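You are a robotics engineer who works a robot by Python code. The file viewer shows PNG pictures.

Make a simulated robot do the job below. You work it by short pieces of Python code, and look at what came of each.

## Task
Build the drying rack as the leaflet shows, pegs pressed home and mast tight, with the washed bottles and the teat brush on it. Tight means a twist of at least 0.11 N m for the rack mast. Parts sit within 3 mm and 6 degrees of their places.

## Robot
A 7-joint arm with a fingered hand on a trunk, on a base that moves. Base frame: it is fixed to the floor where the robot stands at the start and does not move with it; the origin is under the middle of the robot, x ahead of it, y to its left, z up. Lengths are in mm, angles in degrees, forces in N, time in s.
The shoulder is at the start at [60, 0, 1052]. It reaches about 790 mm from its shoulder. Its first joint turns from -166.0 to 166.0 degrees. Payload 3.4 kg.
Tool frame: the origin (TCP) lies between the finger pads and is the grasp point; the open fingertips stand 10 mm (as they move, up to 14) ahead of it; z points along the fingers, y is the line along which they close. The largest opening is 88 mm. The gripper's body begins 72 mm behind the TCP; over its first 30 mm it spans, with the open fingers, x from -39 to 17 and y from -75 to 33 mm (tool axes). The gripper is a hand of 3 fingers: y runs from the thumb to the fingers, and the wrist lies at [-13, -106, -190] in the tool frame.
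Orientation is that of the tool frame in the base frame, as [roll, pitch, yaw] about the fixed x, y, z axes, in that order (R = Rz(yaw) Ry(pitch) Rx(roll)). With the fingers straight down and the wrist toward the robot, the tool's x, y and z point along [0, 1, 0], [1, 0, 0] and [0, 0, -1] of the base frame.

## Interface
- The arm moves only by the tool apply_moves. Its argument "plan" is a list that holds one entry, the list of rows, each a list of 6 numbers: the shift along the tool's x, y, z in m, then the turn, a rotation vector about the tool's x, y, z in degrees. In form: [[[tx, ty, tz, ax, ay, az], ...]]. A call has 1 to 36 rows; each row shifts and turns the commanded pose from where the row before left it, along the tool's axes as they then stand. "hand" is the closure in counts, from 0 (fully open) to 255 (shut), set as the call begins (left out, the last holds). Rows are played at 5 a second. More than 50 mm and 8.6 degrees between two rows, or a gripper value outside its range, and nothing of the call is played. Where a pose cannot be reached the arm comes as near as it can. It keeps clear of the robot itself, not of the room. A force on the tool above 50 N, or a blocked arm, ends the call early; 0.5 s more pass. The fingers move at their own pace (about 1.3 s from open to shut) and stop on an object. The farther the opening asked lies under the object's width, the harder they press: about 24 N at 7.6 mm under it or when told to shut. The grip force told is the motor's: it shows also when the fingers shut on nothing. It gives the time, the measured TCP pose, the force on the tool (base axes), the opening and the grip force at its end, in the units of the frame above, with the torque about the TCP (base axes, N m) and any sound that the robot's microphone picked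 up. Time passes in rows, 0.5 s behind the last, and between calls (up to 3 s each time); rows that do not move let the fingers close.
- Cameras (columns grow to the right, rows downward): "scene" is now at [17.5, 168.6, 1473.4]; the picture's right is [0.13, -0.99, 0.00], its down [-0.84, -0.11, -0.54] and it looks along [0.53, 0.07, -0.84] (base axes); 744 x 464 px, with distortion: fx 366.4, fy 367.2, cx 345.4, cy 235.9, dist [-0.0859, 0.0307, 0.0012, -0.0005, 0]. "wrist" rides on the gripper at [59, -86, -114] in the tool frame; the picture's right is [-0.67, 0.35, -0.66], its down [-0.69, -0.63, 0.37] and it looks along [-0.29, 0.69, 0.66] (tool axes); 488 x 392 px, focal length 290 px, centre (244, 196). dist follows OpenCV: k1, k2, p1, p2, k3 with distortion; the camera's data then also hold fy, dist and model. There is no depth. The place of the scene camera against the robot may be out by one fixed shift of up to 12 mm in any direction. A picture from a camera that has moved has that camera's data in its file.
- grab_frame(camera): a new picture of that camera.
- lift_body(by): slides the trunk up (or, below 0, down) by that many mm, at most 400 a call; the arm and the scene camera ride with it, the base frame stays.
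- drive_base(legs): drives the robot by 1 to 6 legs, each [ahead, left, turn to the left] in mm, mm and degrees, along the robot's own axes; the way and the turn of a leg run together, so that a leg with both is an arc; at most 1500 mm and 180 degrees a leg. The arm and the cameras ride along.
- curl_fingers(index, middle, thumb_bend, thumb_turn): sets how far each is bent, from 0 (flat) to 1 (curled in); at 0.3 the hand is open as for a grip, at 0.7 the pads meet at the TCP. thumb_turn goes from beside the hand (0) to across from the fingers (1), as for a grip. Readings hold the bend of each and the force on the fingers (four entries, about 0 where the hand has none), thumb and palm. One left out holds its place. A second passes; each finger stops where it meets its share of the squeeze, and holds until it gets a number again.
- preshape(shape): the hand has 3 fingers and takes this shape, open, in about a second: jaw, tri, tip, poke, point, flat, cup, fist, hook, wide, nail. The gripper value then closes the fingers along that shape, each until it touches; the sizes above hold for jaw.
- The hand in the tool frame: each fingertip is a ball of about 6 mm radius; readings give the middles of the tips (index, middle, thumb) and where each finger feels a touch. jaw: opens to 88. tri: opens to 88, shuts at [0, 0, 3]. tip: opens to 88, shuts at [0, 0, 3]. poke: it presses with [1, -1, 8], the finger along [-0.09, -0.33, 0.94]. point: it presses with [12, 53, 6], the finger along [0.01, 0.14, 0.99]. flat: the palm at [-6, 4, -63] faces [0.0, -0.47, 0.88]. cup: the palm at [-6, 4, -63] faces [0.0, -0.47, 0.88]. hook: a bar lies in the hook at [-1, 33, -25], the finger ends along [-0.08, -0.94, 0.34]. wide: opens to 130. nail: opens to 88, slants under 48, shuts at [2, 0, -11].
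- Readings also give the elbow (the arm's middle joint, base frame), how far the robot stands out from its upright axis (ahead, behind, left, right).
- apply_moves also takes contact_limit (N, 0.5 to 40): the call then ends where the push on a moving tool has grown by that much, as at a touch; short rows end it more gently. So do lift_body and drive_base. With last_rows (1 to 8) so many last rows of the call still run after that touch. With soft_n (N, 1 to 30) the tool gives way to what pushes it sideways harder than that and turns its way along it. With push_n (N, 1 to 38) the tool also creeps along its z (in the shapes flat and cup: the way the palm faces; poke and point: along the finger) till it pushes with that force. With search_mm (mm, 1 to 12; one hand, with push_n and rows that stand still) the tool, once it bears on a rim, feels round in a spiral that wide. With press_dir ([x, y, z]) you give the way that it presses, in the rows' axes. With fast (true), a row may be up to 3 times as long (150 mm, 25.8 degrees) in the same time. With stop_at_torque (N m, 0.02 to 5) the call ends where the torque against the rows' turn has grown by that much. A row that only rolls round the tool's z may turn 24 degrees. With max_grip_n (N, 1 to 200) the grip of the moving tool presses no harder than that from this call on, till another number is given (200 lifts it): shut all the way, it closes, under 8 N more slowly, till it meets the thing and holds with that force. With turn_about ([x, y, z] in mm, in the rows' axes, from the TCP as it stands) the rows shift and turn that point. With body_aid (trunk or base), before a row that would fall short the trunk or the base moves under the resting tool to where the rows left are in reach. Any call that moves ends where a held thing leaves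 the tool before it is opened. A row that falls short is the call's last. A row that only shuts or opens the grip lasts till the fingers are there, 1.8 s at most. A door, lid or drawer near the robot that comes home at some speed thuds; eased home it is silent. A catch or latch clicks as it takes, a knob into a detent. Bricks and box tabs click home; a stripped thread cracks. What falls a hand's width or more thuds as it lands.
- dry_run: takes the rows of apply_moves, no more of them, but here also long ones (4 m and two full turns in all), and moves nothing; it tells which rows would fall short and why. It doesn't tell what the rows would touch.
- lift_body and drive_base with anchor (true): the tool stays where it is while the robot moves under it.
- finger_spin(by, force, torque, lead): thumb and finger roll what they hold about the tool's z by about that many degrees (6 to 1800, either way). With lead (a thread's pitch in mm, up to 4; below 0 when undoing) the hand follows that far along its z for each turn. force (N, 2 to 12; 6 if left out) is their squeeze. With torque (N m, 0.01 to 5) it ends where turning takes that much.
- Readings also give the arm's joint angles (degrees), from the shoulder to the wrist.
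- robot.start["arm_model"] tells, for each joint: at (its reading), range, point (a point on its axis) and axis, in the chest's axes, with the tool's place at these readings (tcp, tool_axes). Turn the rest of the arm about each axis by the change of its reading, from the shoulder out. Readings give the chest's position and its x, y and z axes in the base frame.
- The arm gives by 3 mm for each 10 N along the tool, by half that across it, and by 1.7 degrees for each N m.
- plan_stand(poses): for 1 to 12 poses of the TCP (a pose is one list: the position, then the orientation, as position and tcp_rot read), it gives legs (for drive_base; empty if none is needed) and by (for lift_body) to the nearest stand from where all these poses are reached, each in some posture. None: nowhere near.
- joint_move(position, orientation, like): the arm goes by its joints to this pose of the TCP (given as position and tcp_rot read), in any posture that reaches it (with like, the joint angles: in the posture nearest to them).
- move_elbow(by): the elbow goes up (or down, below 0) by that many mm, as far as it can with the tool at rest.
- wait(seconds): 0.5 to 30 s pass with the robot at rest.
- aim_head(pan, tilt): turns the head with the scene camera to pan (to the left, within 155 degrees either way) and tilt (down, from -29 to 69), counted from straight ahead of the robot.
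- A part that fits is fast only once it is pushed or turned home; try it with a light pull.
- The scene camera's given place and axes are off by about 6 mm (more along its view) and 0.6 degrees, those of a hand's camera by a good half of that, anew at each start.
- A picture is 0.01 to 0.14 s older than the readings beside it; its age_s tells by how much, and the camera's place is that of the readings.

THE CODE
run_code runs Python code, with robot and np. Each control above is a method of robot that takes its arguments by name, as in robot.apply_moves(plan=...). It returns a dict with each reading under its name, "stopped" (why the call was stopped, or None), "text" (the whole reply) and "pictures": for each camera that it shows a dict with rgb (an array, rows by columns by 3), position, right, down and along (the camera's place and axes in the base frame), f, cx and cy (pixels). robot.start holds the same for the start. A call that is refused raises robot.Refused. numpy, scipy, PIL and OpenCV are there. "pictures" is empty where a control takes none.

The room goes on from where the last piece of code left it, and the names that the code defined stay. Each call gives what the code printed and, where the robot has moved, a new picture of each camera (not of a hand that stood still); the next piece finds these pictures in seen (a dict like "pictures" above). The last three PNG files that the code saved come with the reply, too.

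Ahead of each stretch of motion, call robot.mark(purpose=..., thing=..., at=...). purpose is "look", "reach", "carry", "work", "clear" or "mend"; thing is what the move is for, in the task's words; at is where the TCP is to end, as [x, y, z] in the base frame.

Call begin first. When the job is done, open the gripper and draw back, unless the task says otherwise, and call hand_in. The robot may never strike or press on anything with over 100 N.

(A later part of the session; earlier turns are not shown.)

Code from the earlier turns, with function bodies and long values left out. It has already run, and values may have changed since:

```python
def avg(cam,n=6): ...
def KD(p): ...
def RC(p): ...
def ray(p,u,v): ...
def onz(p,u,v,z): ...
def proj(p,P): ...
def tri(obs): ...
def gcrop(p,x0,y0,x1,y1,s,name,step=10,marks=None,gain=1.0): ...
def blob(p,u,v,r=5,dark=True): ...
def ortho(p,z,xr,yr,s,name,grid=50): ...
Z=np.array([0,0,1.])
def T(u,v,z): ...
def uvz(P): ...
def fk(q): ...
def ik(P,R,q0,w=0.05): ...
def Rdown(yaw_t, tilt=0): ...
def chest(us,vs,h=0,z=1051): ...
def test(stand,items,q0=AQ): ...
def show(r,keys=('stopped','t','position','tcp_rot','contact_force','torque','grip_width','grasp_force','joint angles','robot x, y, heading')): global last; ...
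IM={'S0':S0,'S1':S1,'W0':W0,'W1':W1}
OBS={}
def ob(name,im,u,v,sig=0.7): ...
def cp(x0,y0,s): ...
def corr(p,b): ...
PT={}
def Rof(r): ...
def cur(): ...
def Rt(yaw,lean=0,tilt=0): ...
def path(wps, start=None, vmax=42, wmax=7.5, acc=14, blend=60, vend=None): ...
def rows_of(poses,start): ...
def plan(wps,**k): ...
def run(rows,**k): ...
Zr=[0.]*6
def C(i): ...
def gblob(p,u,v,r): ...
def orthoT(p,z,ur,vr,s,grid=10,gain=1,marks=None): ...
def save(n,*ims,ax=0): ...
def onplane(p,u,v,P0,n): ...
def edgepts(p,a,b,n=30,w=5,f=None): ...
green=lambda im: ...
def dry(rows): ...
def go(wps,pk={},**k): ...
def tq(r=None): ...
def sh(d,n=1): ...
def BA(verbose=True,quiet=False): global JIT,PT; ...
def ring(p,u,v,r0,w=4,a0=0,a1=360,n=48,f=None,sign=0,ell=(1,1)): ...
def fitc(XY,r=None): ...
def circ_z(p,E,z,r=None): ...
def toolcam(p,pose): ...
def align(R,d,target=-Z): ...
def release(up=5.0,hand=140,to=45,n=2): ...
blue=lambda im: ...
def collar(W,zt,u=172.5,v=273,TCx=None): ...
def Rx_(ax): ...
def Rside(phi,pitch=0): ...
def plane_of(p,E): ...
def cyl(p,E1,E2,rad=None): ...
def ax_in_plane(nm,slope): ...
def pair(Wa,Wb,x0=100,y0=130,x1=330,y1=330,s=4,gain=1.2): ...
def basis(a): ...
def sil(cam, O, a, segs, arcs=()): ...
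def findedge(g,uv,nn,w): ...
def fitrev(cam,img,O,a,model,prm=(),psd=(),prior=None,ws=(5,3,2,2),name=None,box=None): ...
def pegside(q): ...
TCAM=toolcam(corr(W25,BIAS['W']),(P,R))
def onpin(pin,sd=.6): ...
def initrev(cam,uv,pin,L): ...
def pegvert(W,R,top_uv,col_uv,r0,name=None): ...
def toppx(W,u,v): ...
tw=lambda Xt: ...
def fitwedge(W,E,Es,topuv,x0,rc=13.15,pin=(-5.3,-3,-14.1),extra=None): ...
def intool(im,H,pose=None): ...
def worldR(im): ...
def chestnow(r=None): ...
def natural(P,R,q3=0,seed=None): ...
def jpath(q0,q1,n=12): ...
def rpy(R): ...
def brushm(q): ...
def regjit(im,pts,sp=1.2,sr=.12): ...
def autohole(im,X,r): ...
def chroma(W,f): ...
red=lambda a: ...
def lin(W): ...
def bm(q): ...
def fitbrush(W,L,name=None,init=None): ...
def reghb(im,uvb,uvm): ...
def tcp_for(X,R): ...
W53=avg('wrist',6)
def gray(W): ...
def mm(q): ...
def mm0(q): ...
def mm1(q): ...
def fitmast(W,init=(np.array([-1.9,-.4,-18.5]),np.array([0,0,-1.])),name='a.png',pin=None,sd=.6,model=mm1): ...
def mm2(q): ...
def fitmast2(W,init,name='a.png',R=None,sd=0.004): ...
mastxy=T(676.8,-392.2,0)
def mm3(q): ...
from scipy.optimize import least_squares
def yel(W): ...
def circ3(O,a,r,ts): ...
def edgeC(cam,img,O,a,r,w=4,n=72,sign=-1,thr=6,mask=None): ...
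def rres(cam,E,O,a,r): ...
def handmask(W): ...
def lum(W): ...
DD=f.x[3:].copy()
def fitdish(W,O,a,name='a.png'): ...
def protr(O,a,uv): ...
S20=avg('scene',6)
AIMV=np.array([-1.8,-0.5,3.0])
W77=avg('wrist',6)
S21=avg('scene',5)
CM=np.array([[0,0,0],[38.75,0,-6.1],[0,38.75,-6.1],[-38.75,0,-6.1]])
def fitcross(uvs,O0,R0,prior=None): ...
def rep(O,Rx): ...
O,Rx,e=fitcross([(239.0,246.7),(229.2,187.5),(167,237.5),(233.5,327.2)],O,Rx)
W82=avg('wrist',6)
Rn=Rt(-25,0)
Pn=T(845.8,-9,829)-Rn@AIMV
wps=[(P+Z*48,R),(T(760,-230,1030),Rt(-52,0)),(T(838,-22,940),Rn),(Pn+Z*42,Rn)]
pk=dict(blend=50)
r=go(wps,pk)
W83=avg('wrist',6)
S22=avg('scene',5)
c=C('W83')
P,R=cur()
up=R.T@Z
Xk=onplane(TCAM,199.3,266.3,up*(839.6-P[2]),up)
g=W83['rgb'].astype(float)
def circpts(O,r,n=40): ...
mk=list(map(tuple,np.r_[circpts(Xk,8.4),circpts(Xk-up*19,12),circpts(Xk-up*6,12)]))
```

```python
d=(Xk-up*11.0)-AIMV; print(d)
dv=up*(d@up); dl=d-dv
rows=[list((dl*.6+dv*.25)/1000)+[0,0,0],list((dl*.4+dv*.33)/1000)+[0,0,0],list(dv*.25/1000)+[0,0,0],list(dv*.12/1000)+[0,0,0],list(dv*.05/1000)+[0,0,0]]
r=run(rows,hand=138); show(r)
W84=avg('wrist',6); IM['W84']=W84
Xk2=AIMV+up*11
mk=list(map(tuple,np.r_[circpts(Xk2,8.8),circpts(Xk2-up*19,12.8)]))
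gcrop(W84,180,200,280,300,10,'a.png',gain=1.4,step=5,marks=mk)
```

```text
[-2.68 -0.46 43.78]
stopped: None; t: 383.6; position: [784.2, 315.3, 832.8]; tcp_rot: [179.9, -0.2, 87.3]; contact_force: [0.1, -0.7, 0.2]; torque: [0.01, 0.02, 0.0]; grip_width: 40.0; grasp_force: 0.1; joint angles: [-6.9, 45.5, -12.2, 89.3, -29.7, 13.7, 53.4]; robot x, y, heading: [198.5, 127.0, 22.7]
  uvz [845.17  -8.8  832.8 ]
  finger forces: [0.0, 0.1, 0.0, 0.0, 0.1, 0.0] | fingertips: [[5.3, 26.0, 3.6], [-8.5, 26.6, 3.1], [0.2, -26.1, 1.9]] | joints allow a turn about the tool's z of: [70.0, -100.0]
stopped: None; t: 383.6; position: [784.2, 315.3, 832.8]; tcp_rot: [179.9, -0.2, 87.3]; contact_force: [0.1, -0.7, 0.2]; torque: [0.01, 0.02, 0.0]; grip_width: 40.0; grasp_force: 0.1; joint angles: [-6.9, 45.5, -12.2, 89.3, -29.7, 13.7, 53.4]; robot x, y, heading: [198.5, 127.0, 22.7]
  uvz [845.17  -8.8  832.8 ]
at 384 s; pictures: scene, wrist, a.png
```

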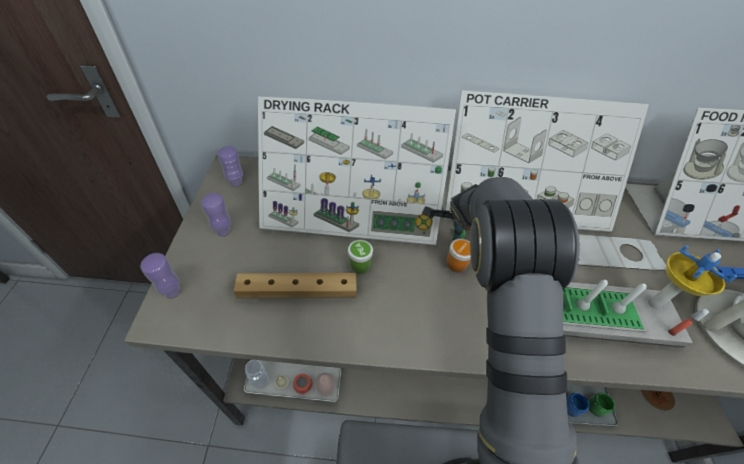

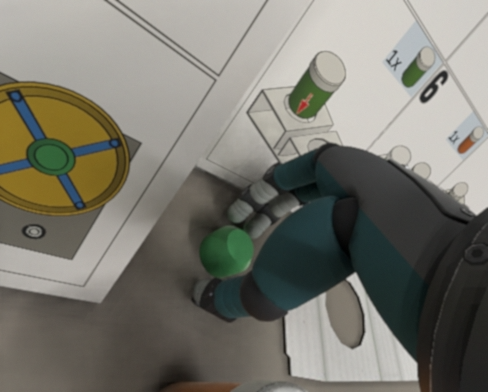

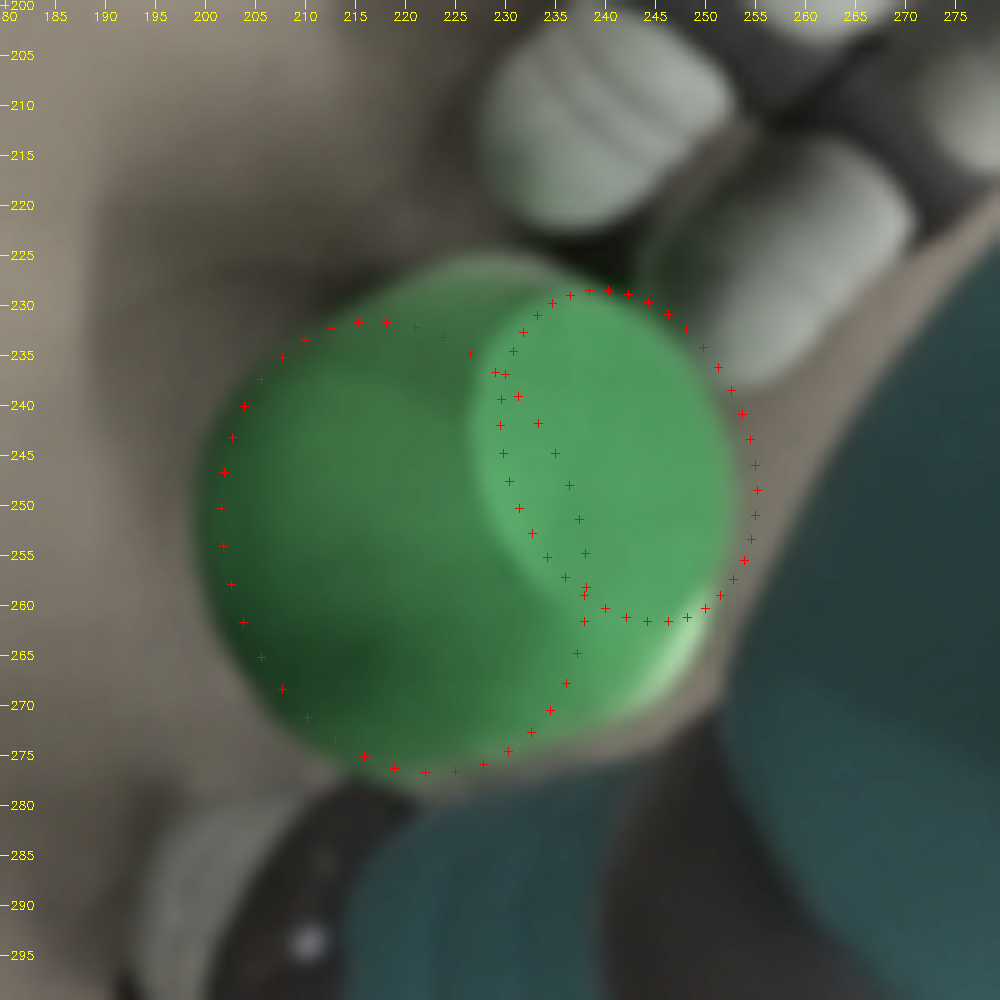

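```python
r=run([[0,0,0.0015,0,0,0]])
W85=avg('wrist',6); IM['W85']=W85
P,R=cur(); up=R.T@Z
def km(q):
    r1,h1,r2,H=q
    return ([(-H+1,r1,-H+h1-1,r1,6)],[(-H+.3,r1,-1,75,11),(0,r2,-1,60,7),(0,r2,1,50,7)])
o=fitrev(TCAM,W85,AIMV+up*11,up,km,prm=(13,13,8.8,19.5),psd=(.5,1,.5,1),prior=lambda o,a:np.r_[(a-up)/0.002],ws=(3,2,2),name='b.png'); print(o)
r=run([Zr]*2,hand=255,max_grip_n=10); show(r)
W86=avg('wrist',6); IM['W86']=W86
pair(W85,W86,180,200,280,300,8)
```

```text
stopped: None; t: 384.1; position: [783.8, 316.0, 830.1]; tcp_rot: [179.9, -0.2, 87.3]; contact_force: [1.0, -0.1, 0.3]; torque: [0.0, 0.0, -0.02]; grip_width: 40.0; grasp_force: 0.0; joint angles: [-7.1, 45.8, -12.4, 89.2, -29.7, 13.6, 53.6]; robot x, y, heading: [198.5, 127.0, 22.7]
  uvz [845.06  -8.   830.1 ]
  finger forces: [0.0, 0.0, 0.0, 0.0, 0.0, 0.0] | fingertips: [[5.3, 26.0, 3.6], [-8.5, 26.6, 3.1], [0.2, -26.1, 1.9]] | joints allow a turn about the tool's z of: [70.0, -100.0]
(array([ -0.63,  -3.1 , -10.67]), array([ 0.,  0., -1.]), array([13.22, 13.  ,  8.89, 18.59]), 0.3267084019638519)
stopped: None; t: 386.1; position: [784.1, 315.6, 829.6]; tcp_rot: [179.9, -0.2, 87.3]; contact_force: [-0.2, -0.6, 0.4]; torque: [0.02, 0.0, 0.02]; grip_width: 18.5; grasp_force: 8.2; joint angles: [-7.0, 45.9, -12.3, 89.2, -29.7, 13.5, 53.5]; robot x, y, heading: [198.5, 127.0, 22.7]
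  uvz [845.19  -8.49 829.6 ]
  mean force: [-0.15, 0.01, 0.2] | finger forces: [4.4, 2.6, 0.0, 0.0, 7.2, 0.0] | fingertips: [[6.0, 14.1, 3.4], [-9.1, 13.5, 3.1], [-0.2, -18.1, 2.5]] | touch: [[3.0, 11.5, 3.7], [-8.3, 10.4, 3.7], [-0.2, -14.5, 2.8]] | joints allow a turn about the tool's z of: [70.0, -100.0]
stopped: None; t: 386.1; position: [784.1, 315.6, 829.6]; tcp_rot: [179.9, -0.2, 87.3]; contact_force: [-0.2, -0.6, 0.4]; torque: [0.02, 0.0, 0.02]; grip_width: 18.5; grasp_force: 8.2; joint angles: [-7.0, 45.9, -12.3, 89.2, -29.7, 13.5, 53.5]; robot x, y, heading: [198.5, 127.0, 22.7]
  uvz [845.19  -8.49 829.6 ]
at 386 s; pictures: scene, wrist, b.png, a.png
```

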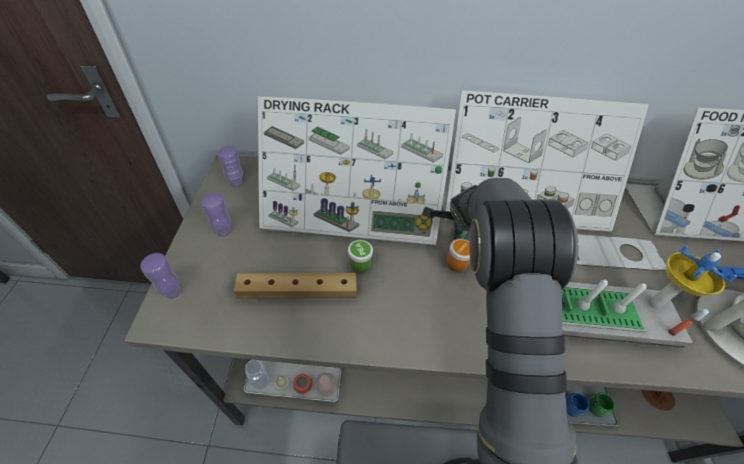

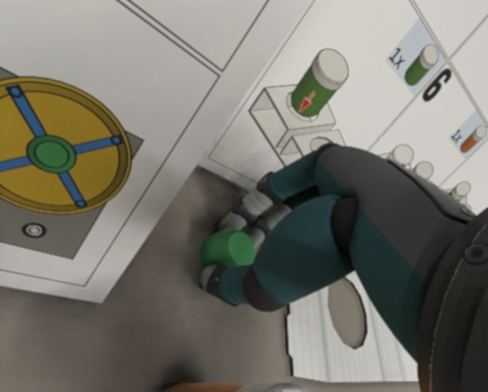

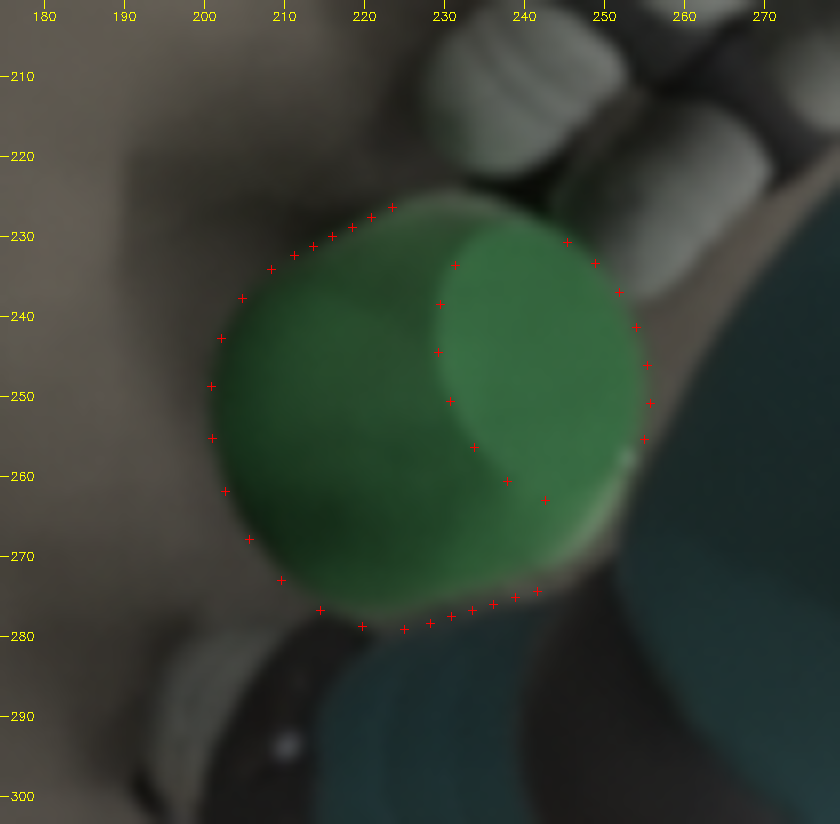

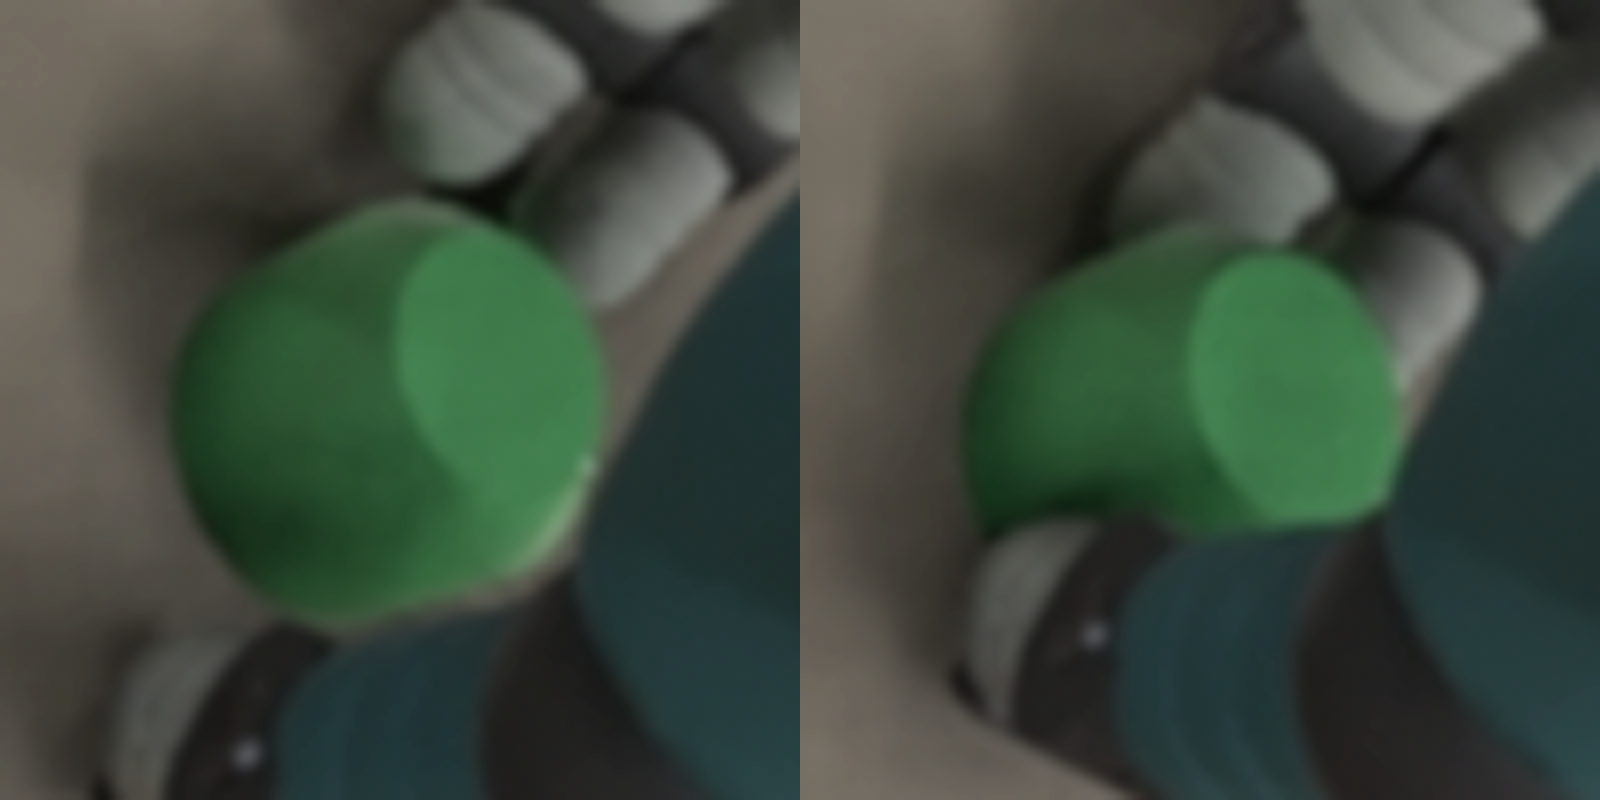

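```python
P,R=cur()
Kb=np.array([-1.6,-2.0,9.0])
Rk=Rt(-48,0)
robot.mark(purpose="carry",thing="knob",at=list(map(float,mastxy+Z*1011)))
Pk=mastxy+Z*(1014+24)-Rk@Kb
wps=[(P+Z*85,R),(T(780,-170,1010),Rt(-34,0)),(T(705,-345,1050),Rt(-46,0)),(Pk,Rk)]
pk=dict(vmax=38,acc=9,blend=70)
r=go(wps,pk); show(r)
W87=avg('wrist',6); IM['W87']=W87
gcrop(W87,150,200,280,310,8,'a.png',gain=1.3,step=5,marks=[tuple(proj(C('W87'),mastxy+Z*1014)[0])])
pair(W86,W87,180,200,280,300,8) if False else None
```

```text
stopped: None; t: 390.8; position: [779.0, -102.1, 1047.9]; tcp_rot: [179.9, 0.1, 64.5]; contact_force: [-0.2, 0.2, 0.2]; torque: [0.0, 0.0, -0.04]; grip_width: 17.9; grasp_force: 9.5; joint angles: [50.3, 31.7, 1.0, 68.1, 0.4, 43.1, -1.8]; robot x, y, heading: [198.5, 127.0, 22.7]
  uvz [ 680.63 -392.44 1047.9 ]
  finger forces: [5.8, 3.2, 0.0, 0.1, 8.6, 0.1] | fingertips: [[5.2, 13.6, 3.9], [-10.1, 13.6, 3.4], [-0.2, -18.1, 2.5]] | touch: [[3.5, 11.3, 4.1], [-8.0, 9.7, 3.4], [-0.8, -14.4, 2.0]] | joints allow a turn about the tool's z of: [70.0, -50.0]
stopped: None; t: 390.8; position: [779.0, -102.1, 1047.9]; tcp_rot: [179.9, 0.1, 64.5]; contact_force: [-0.2, 0.2, 0.2]; torque: [0.0, 0.0, -0.04]; grip_width: 17.9; grasp_force: 9.5; joint angles: [50.3, 31.7, 1.0, 68.1, 0.4, 43.1, -1.8]; robot x, y, heading: [198.5, 127.0, 22.7]
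  uvz [ 680.63 -392.44 1047.9 ]
at 391 s; pictures: scene, wrist, a.png
```

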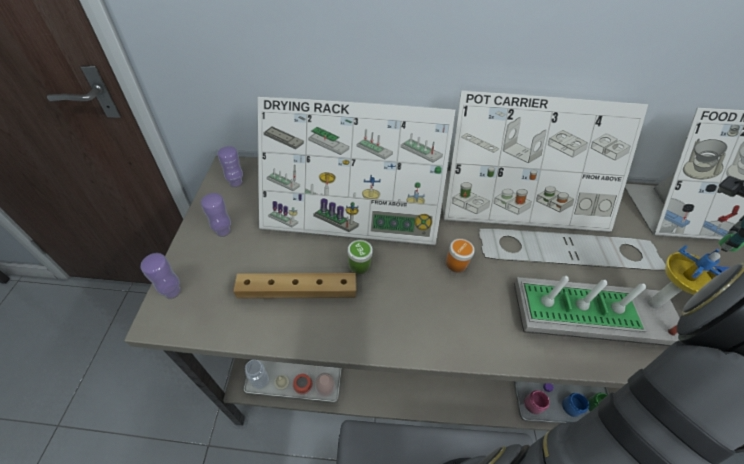

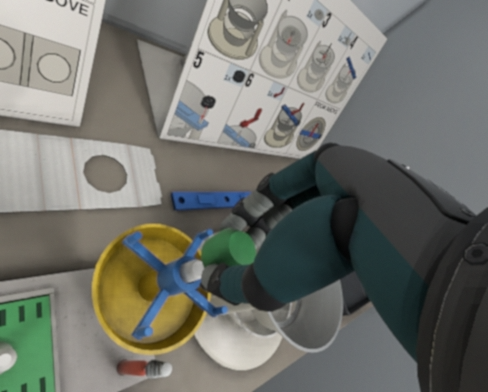

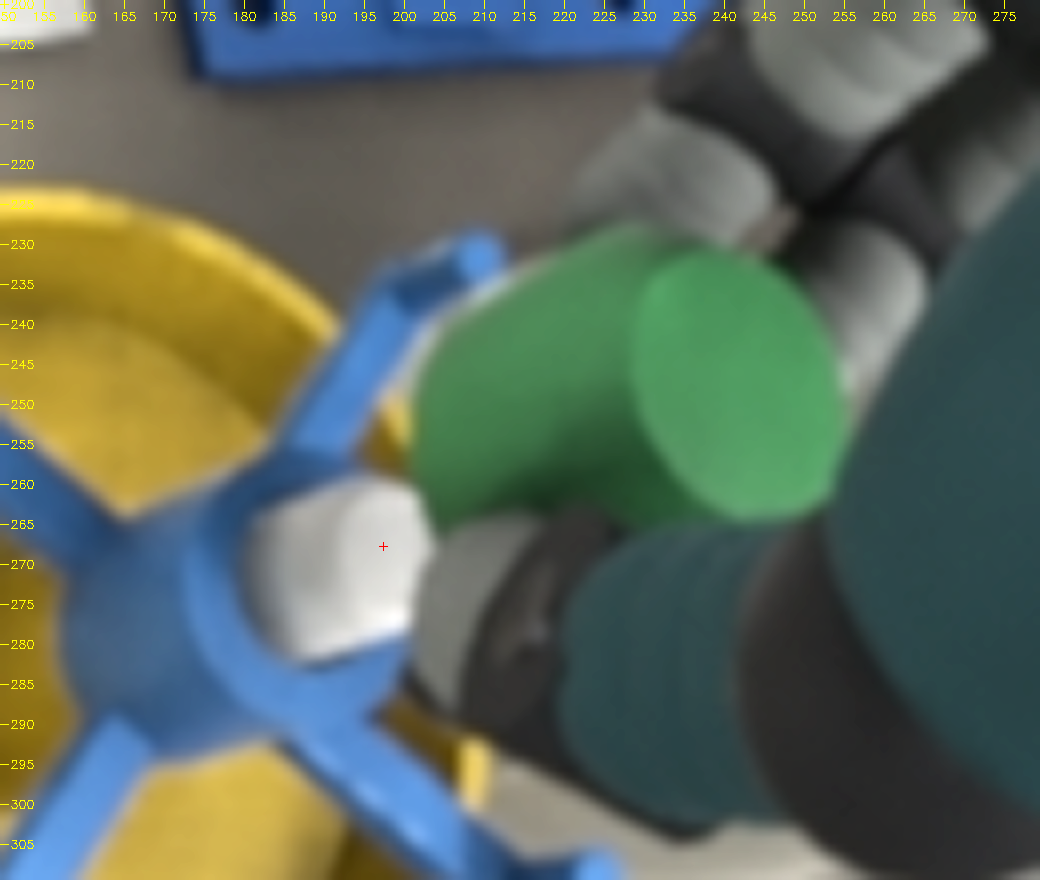

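```python
P,R=cur(); up=R.T@Z
c1=dict(TCAM,position=TCAM['position']-np.array([-2.68,-0.46,45.28]))
print(tri([(c1,199.3,266.3),(TCAM,242.2,246)]))
for zt in (-11,-10,-9):
    Kt=onz(TCAM,241.7,247.5,zt); print(zt,Kt)
def km2(q):
    return ([],[(-19+.3,13,-1,45,7),(0,8.85,-1,60,7),(0,8.85,1,45,7)])
def km3(q):
    return ([(-18,13,-8,13,5)],[(-19+.3,13,-1,45,7),(0,8.85,-1,60,7),(0,8.85,1,45,7)])
for W in (W85,W86,W87):
    o=fitrev(TCAM,W,np.array([-1.3,-2,-10.]),np.array([0,0,-1.]),km2,prior=lambda o,a:np.r_[(a[:2])/0.05,(o[2]+9.8)/.3],ws=(3,2,2),name='b.png'); print(o, 'bottom',o[0]-o[1]*19)
Xm=onplane(TCAM,198.5,268.5,up*(1014-P[2]),up); print('mast top',Xm,uvz(P+R@Xm))
Or=Xm-up*(32+DD[0]); Er=edgeC(TCAM,yel(W87),Or,up,DD[1],w=4,mask=handmask(W87))
f=least_squares(lambda x:rres(TCAM,Er,x,up,DD[1]),Or,loss='soft_l1',f_scale=.15); print('rim -> top',f.x+up*(32+DD[0]))
```

```text
(array([-5.33,  4.19, -1.25]), [0.2, 0.2])
-11 [ -0.17  -4.68 -11.  ]
-10 [ -0.72  -3.88 -10.  ]
-9 [-1.28 -3.08 -9.  ]
(array([-0.73, -2.31, -9.88]), array([ 0.,  0., -1.]), array([], dtype=float64), 0.0648423105431865) bottom [-0.82 -2.38  9.12]
(array([ -0.92,  -4.08, -10.05]), array([ 0.,  0., -1.]), array([], dtype=float64), 0.19668141404630088) bottom [-1.01 -4.08  8.95]
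(array([ -1.  ,  -3.76, -10.24]), array([ 0.05,  0.01, -1.  ]), array([], dtype=float64), 0.1253755063561886) bottom [-1.9  -3.98  8.74]
mast top [-3.91 -3.52 33.9 ] [ 675.36 -392.53 1014.  ]
rim -> top [-3.67 -4.16 31.87]
at 391 s; pictures: b.png
```

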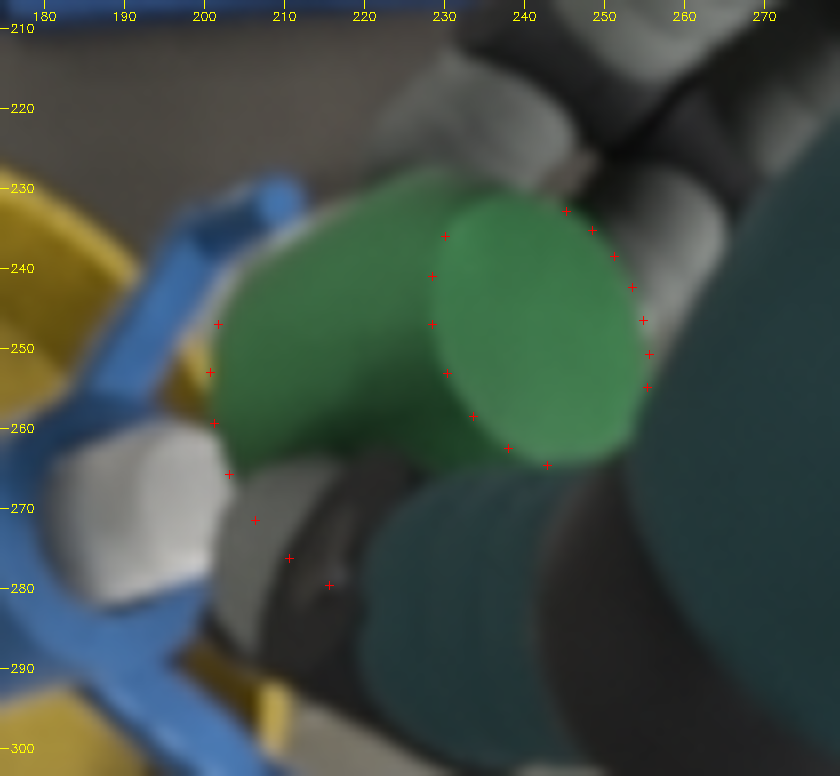

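```python
r=run([[-0.0014,-0.0006,0.008,0,0,0],[0,0,0.007,0,0,0],[0,0,0.004,0,0,0]])
r=run(sh(-Z*21,8),contact_limit=3.0); show(r)
W88=avg('wrist',6); IM['W88']=W88
pair(W87,W88,170,200,280,310,7)
```

```text
stopped: None; t: 391.9; position: [777.7, -102.5, 1029.2]; tcp_rot: [179.9, 0.1, 64.5]; contact_force: [0.9, 0.5, 0.2]; torque: [0.01, -0.02, -0.01]; grip_width: 17.9; grasp_force: 10.6; joint angles: [50.4, 32.1, 1.0, 71.1, 0.6, 39.7, -2.0]; robot x, y, heading: [198.5, 127.0, 22.7]
  uvz [ 679.28 -392.31 1029.2 ]
  finger forces: [5.8, 3.3, 0.0, 0.0, 8.6, 0.1] | fingertips: [[5.2, 13.6, 3.9], [-10.1, 13.6, 3.4], [-0.2, -18.1, 2.5]] | touch: [[3.2, 11.0, 2.7], [-8.0, 10.3, 3.9], [-0.4, -13.9, 2.6]] | joints allow a turn about the tool's z of: [70.0, -50.0]
stopped: stopped in row 8: the force on the tool changed by as much as was asked; the commanded pose now lies on the row's line, as far along as the tool got; t: 393.9; position: [778.1, -103.5, 1013.7]; tcp_rot: [179.9, 0.1, 64.5]; contact_force: [-1.1, -1.0, 1.2]; torque: [-0.02, 0.03, -0.01]; grip_width: 17.8; grasp_force: 10.0; joint angles: [50.2, 32.7, 0.9, 72.7, 0.6, 37.5, -2.0]; robot x, y, heading: [198.5, 127.0, 22.7]
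  uvz [ 679.26 -393.39 1013.7 ]
  finger forces: [5.4, 3.1, 0.0, 0.0, 9.6, 0.1] | fingertips: [[5.3, 13.3, 3.1], [-10.4, 12.3, 3.0], [-0.5, -18.1, 3.2]] | touch: [[3.6, 10.1, 2.8], [-7.8, 9.7, 3.0], [0.3, -14.0, 2.1]] | joints allow a turn about the tool's z of: [70.0, -60.0] | stopped in row 8: the force on the tool changed by as much as was asked; the commanded pose now lies on the row's line, as far along as the tool got
stopped: stopped in row 8: the force on the tool changed by as much as was asked; the commanded pose now lies on the row's line, as far along as the tool got; t: 393.9; position: [778.1, -103.5, 1013.7]; tcp_rot: [179.9, 0.1, 64.5]; contact_force: [-1.1, -1.0, 1.2]; torque: [-0.02, 0.03, -0.01]; grip_width: 17.8; grasp_force: 10.0; joint angles: [50.2, 32.7, 0.9, 72.7, 0.6, 37.5, -2.0]; robot x, y, heading: [198.5, 127.0, 22.7]
  uvz [ 679.26 -393.39 1013.7 ]
at 394 s; pictures: scene, wrist, a.png
```

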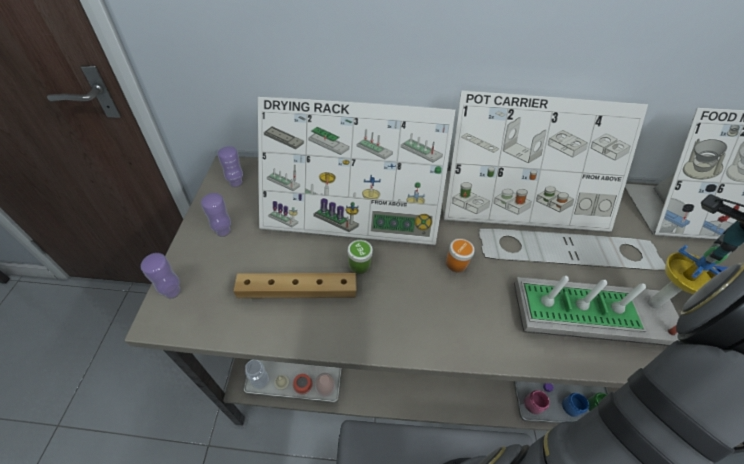

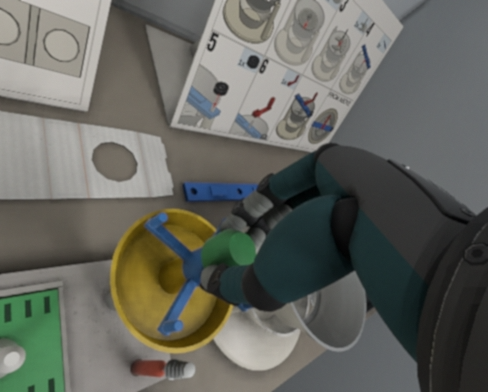

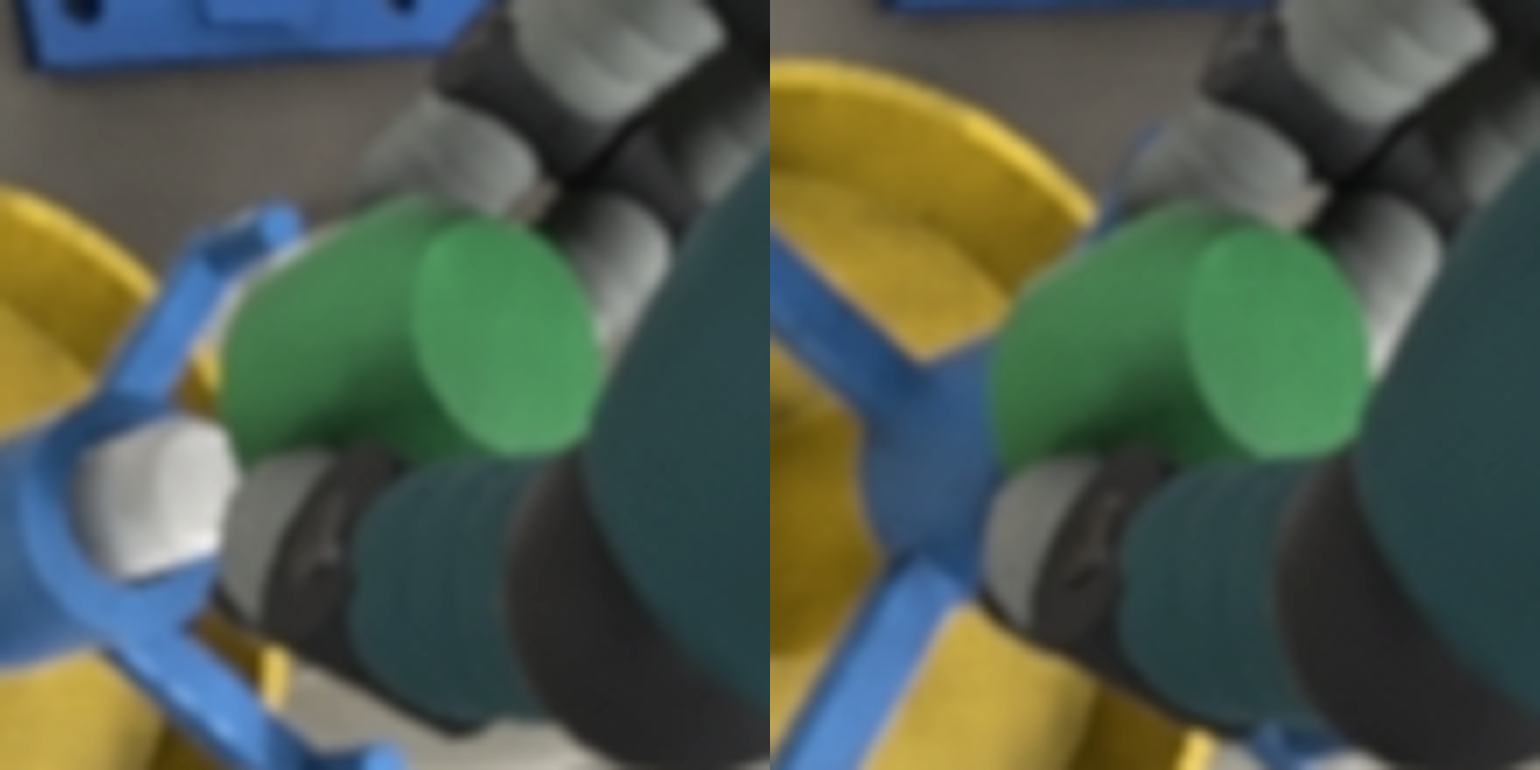

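```python
P,R=cur()
robot.mark(purpose="work",thing="knob",at=list(map(float,P-Z*3)))
r=run([Zr],hand=255,max_grip_n=200); show(r)
r=run([Zr]*5,push_n=18); show(r); print([l for l in r['text'].split('\n') if 'sound' in l or 'heard' in l or 'snap' in l or 'click' in l])
W89=avg('wrist',6); IM['W89']=W89
pair(W88,W89,170,200,280,310,7)
```

```text
stopped: None; t: 394.6; position: [778.6, -103.0, 1013.6]; tcp_rot: [179.9, 0.1, 64.5]; contact_force: [-1.3, 1.2, 0.8]; torque: [0.0, -0.05, 0.02]; grip_width: 15.4; grasp_force: 23.9; joint angles: [50.2, 32.7, 0.9, 72.7, 0.6, 37.5, -1.9]; robot x, y, heading: [198.5, 127.1, 22.7]
  uvz [ 679.92 -393.12 1013.6 ]
  mean force: [-1.97, 0.05, 1.12] | finger forces: [19.1, 11.5, 0.0, 0.0, 24.4, 0.1] | fingertips: [[1.0, 13.0, 3.0], [-8.9, 13.2, 2.8], [-0.6, -16.5, 1.8]] | touch: [[0.8, 10.8, 2.3], [-8.1, 10.0, 3.7], [0.2, -14.2, 2.6]] | joints allow a turn about the tool's z of: [70.0, -60.0]
stopped: None; t: 394.6; position: [778.6, -103.0, 1013.6]; tcp_rot: [179.9, 0.1, 64.5]; contact_force: [-1.3, 1.2, 0.8]; torque: [0.0, -0.05, 0.02]; grip_width: 15.4; grasp_force: 23.9; joint angles: [50.2, 32.7, 0.9, 72.7, 0.6, 37.5, -1.9]; robot x, y, heading: [198.5, 127.1, 22.7]
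  uvz [ 679.92 -393.12 1013.6 ]
stopped: None; t: 396.1; position: [779.9, -102.7, 1012.0]; tcp_rot: [179.3, 0.2, 64.6]; contact_force: [0.8, 0.1, 16.6]; torque: [-0.03, 0.04, -0.06]; grip_width: 15.6; grasp_force: 23.7; joint angles: [50.1, 32.8, 0.8, 73.4, 0.7, 36.3, -1.9]; robot x, y, heading: [198.5, 127.1, 22.7]
  uvz [ 681.23 -393.34 1012.  ]
  mean force: [0.09, 0.43, 12.3] | finger forces: [19.8, 13.5, 0.0, 0.0, 27.1, 0.1] | fingertips: [[1.0, 13.0, 3.0], [-8.9, 13.2, 2.8], [-0.6, -16.5, 1.8]] | touch: [[-0.4, 10.8, 3.0], [-7.7, 9.5, 3.4], [-1.1, -13.3, 2.4]] | joints allow a turn about the tool's z of: [70.0, -60.0] | heard: snap
stopped: None; t: 396.1; position: [779.9, -102.7, 1012.0]; tcp_rot: [179.3, 0.2, 64.6]; contact_force: [0.8, 0.1, 16.6]; torque: [-0.03, 0.04, -0.06]; grip_width: 15.6; grasp_force: 23.7; joint angles: [50.1, 32.8, 0.8, 73.4, 0.7, 36.3, -1.9]; robot x, y, heading: [198.5, 127.1, 22.7]
  uvz [ 681.23 -393.34 1012.  ]
['heard: snap']
at 396 s; pictures: scene, wrist, a.png
```

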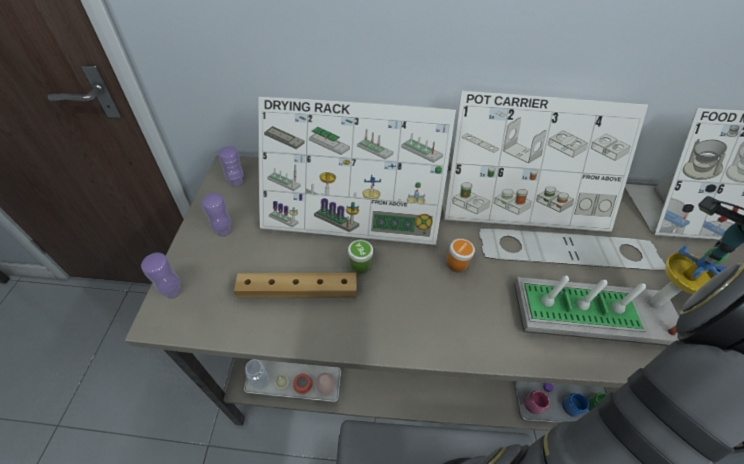

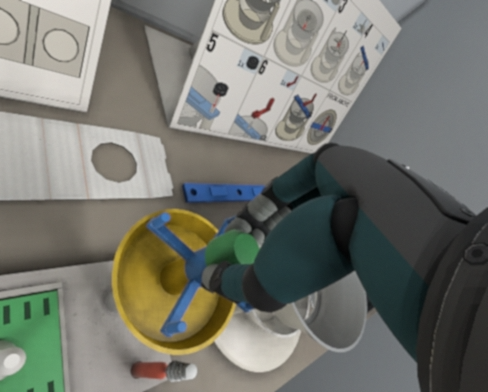

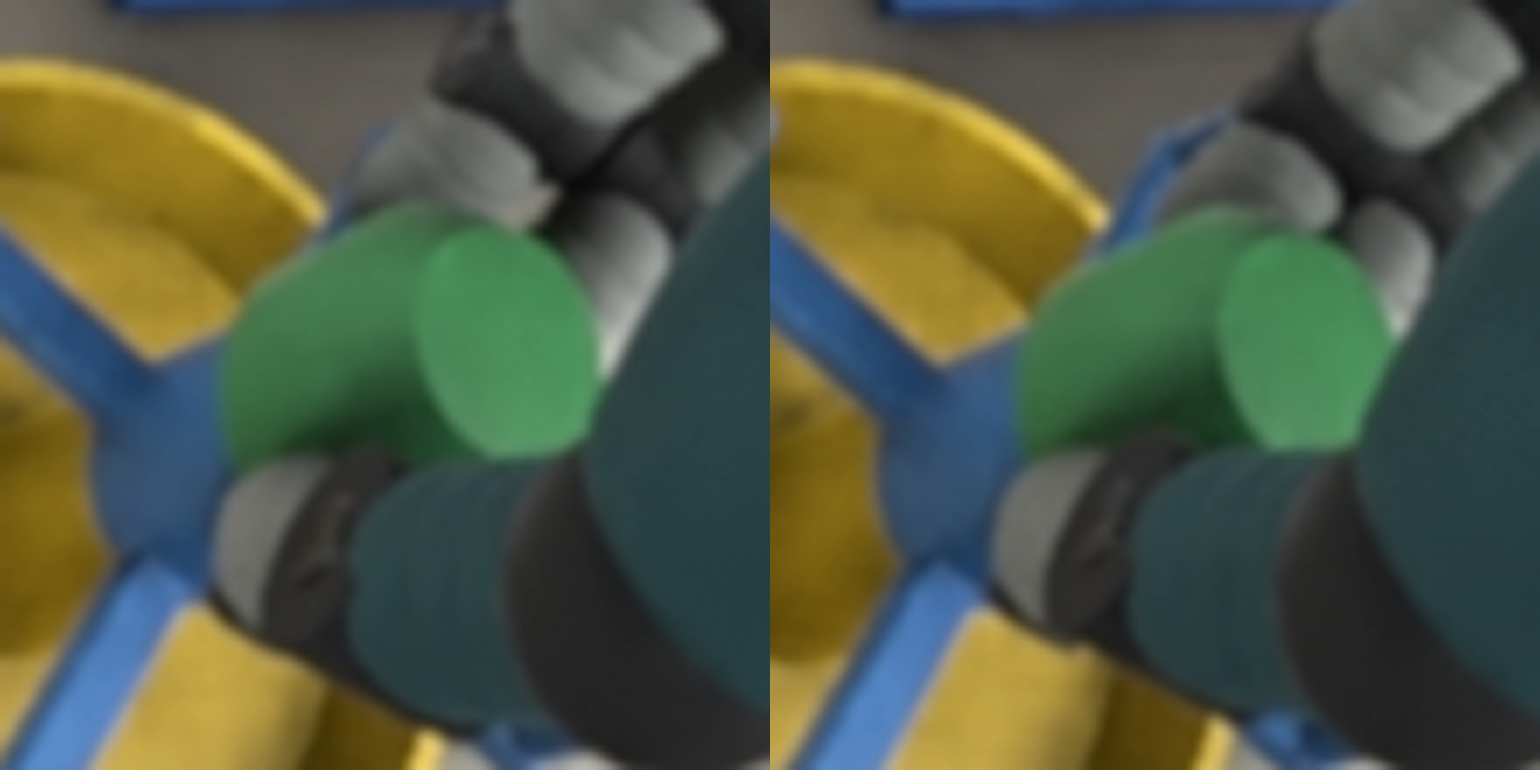

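```python
P,R=cur()
robot.mark(purpose="clear",thing="knob",at=list(map(float,P+Z*40)))
r=run([[0,0,-0.0045,0,0,0]])
r=run([Zr]*2,hand=135); show(r)
W90=avg('wrist',6); IM['W90']=W90
gcrop(W90,100,190,290,370,5,'c.png',gain=1.2)
gcrop(W53,10,20,330,200,4.5,'a.png',gain=1.2)
gcrop(S22,130,135,260,310,6,'b.png',gain=1.3)
```

```text
stopped: None; t: 396.8; position: [779.1, -102.8, 1013.4]; tcp_rot: [179.7, 0.1, 64.6]; contact_force: [0.3, -0.1, 10.3]; torque: [-0.02, 0.01, -0.01]; grip_width: 15.4; grasp_force: 24.0; joint angles: [50.0, 32.8, 0.7, 73.1, 0.6, 36.8, -1.9]; robot x, y, heading: [198.5, 127.0, 22.7]
  uvz [ 680.45 -393.12 1013.4 ]
  finger forces: [19.1, 13.1, 0.1, 0.0, 26.4, 0.0] | fingertips: [[1.0, 13.0, 3.0], [-8.9, 13.2, 2.8], [-0.6, -16.5, 1.8]] | touch: [[0.1, 10.4, 2.7], [-8.3, 10.1, 3.3], [-0.3, -13.9, 2.3]] | joints allow a turn about the tool's z of: [70.0, -60.0]
stopped: None; t: 399.6; position: [778.6, -102.3, 1014.7]; tcp_rot: [179.7, 0.1, 64.6]; contact_force: [-0.5, -0.3, 0.0]; torque: [-0.01, 0.03, -0.01]; grip_width: 41.7; grasp_force: 0.1; joint angles: [50.0, 32.5, 0.7, 73.2, 0.7, 36.9, -1.8]; robot x, y, heading: [198.5, 127.0, 22.7]
  uvz [ 680.18 -392.47 1014.7 ]
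  mean force: [-0.48, 0.56, 0.42] | finger forces: [0.0, 0.0, 0.0, 0.1, 0.0, 0.1] | fingertips: [[4.9, 26.9, 3.6], [-9.6, 27.0, 3.0], [-0.2, -28.3, 2.4]] | joints allow a turn about the tool's z of: [70.0, -60.0]
stopped: None; t: 399.6; position: [778.6, -102.3, 1014.7]; tcp_rot: [179.7, 0.1, 64.6]; contact_force: [-0.5, -0.3, 0.0]; torque: [-0.01, 0.03, -0.01]; grip_width: 41.7; grasp_force: 0.1; joint angles: [50.0, 32.5, 0.7, 73.2, 0.7, 36.9, -1.8]; robot x, y, heading: [198.5, 127.0, 22.7]
  uvz [ 680.18 -392.47 1014.7 ]
at 400 s; pictures: scene, wrist, c.png, a.png, b.png
```

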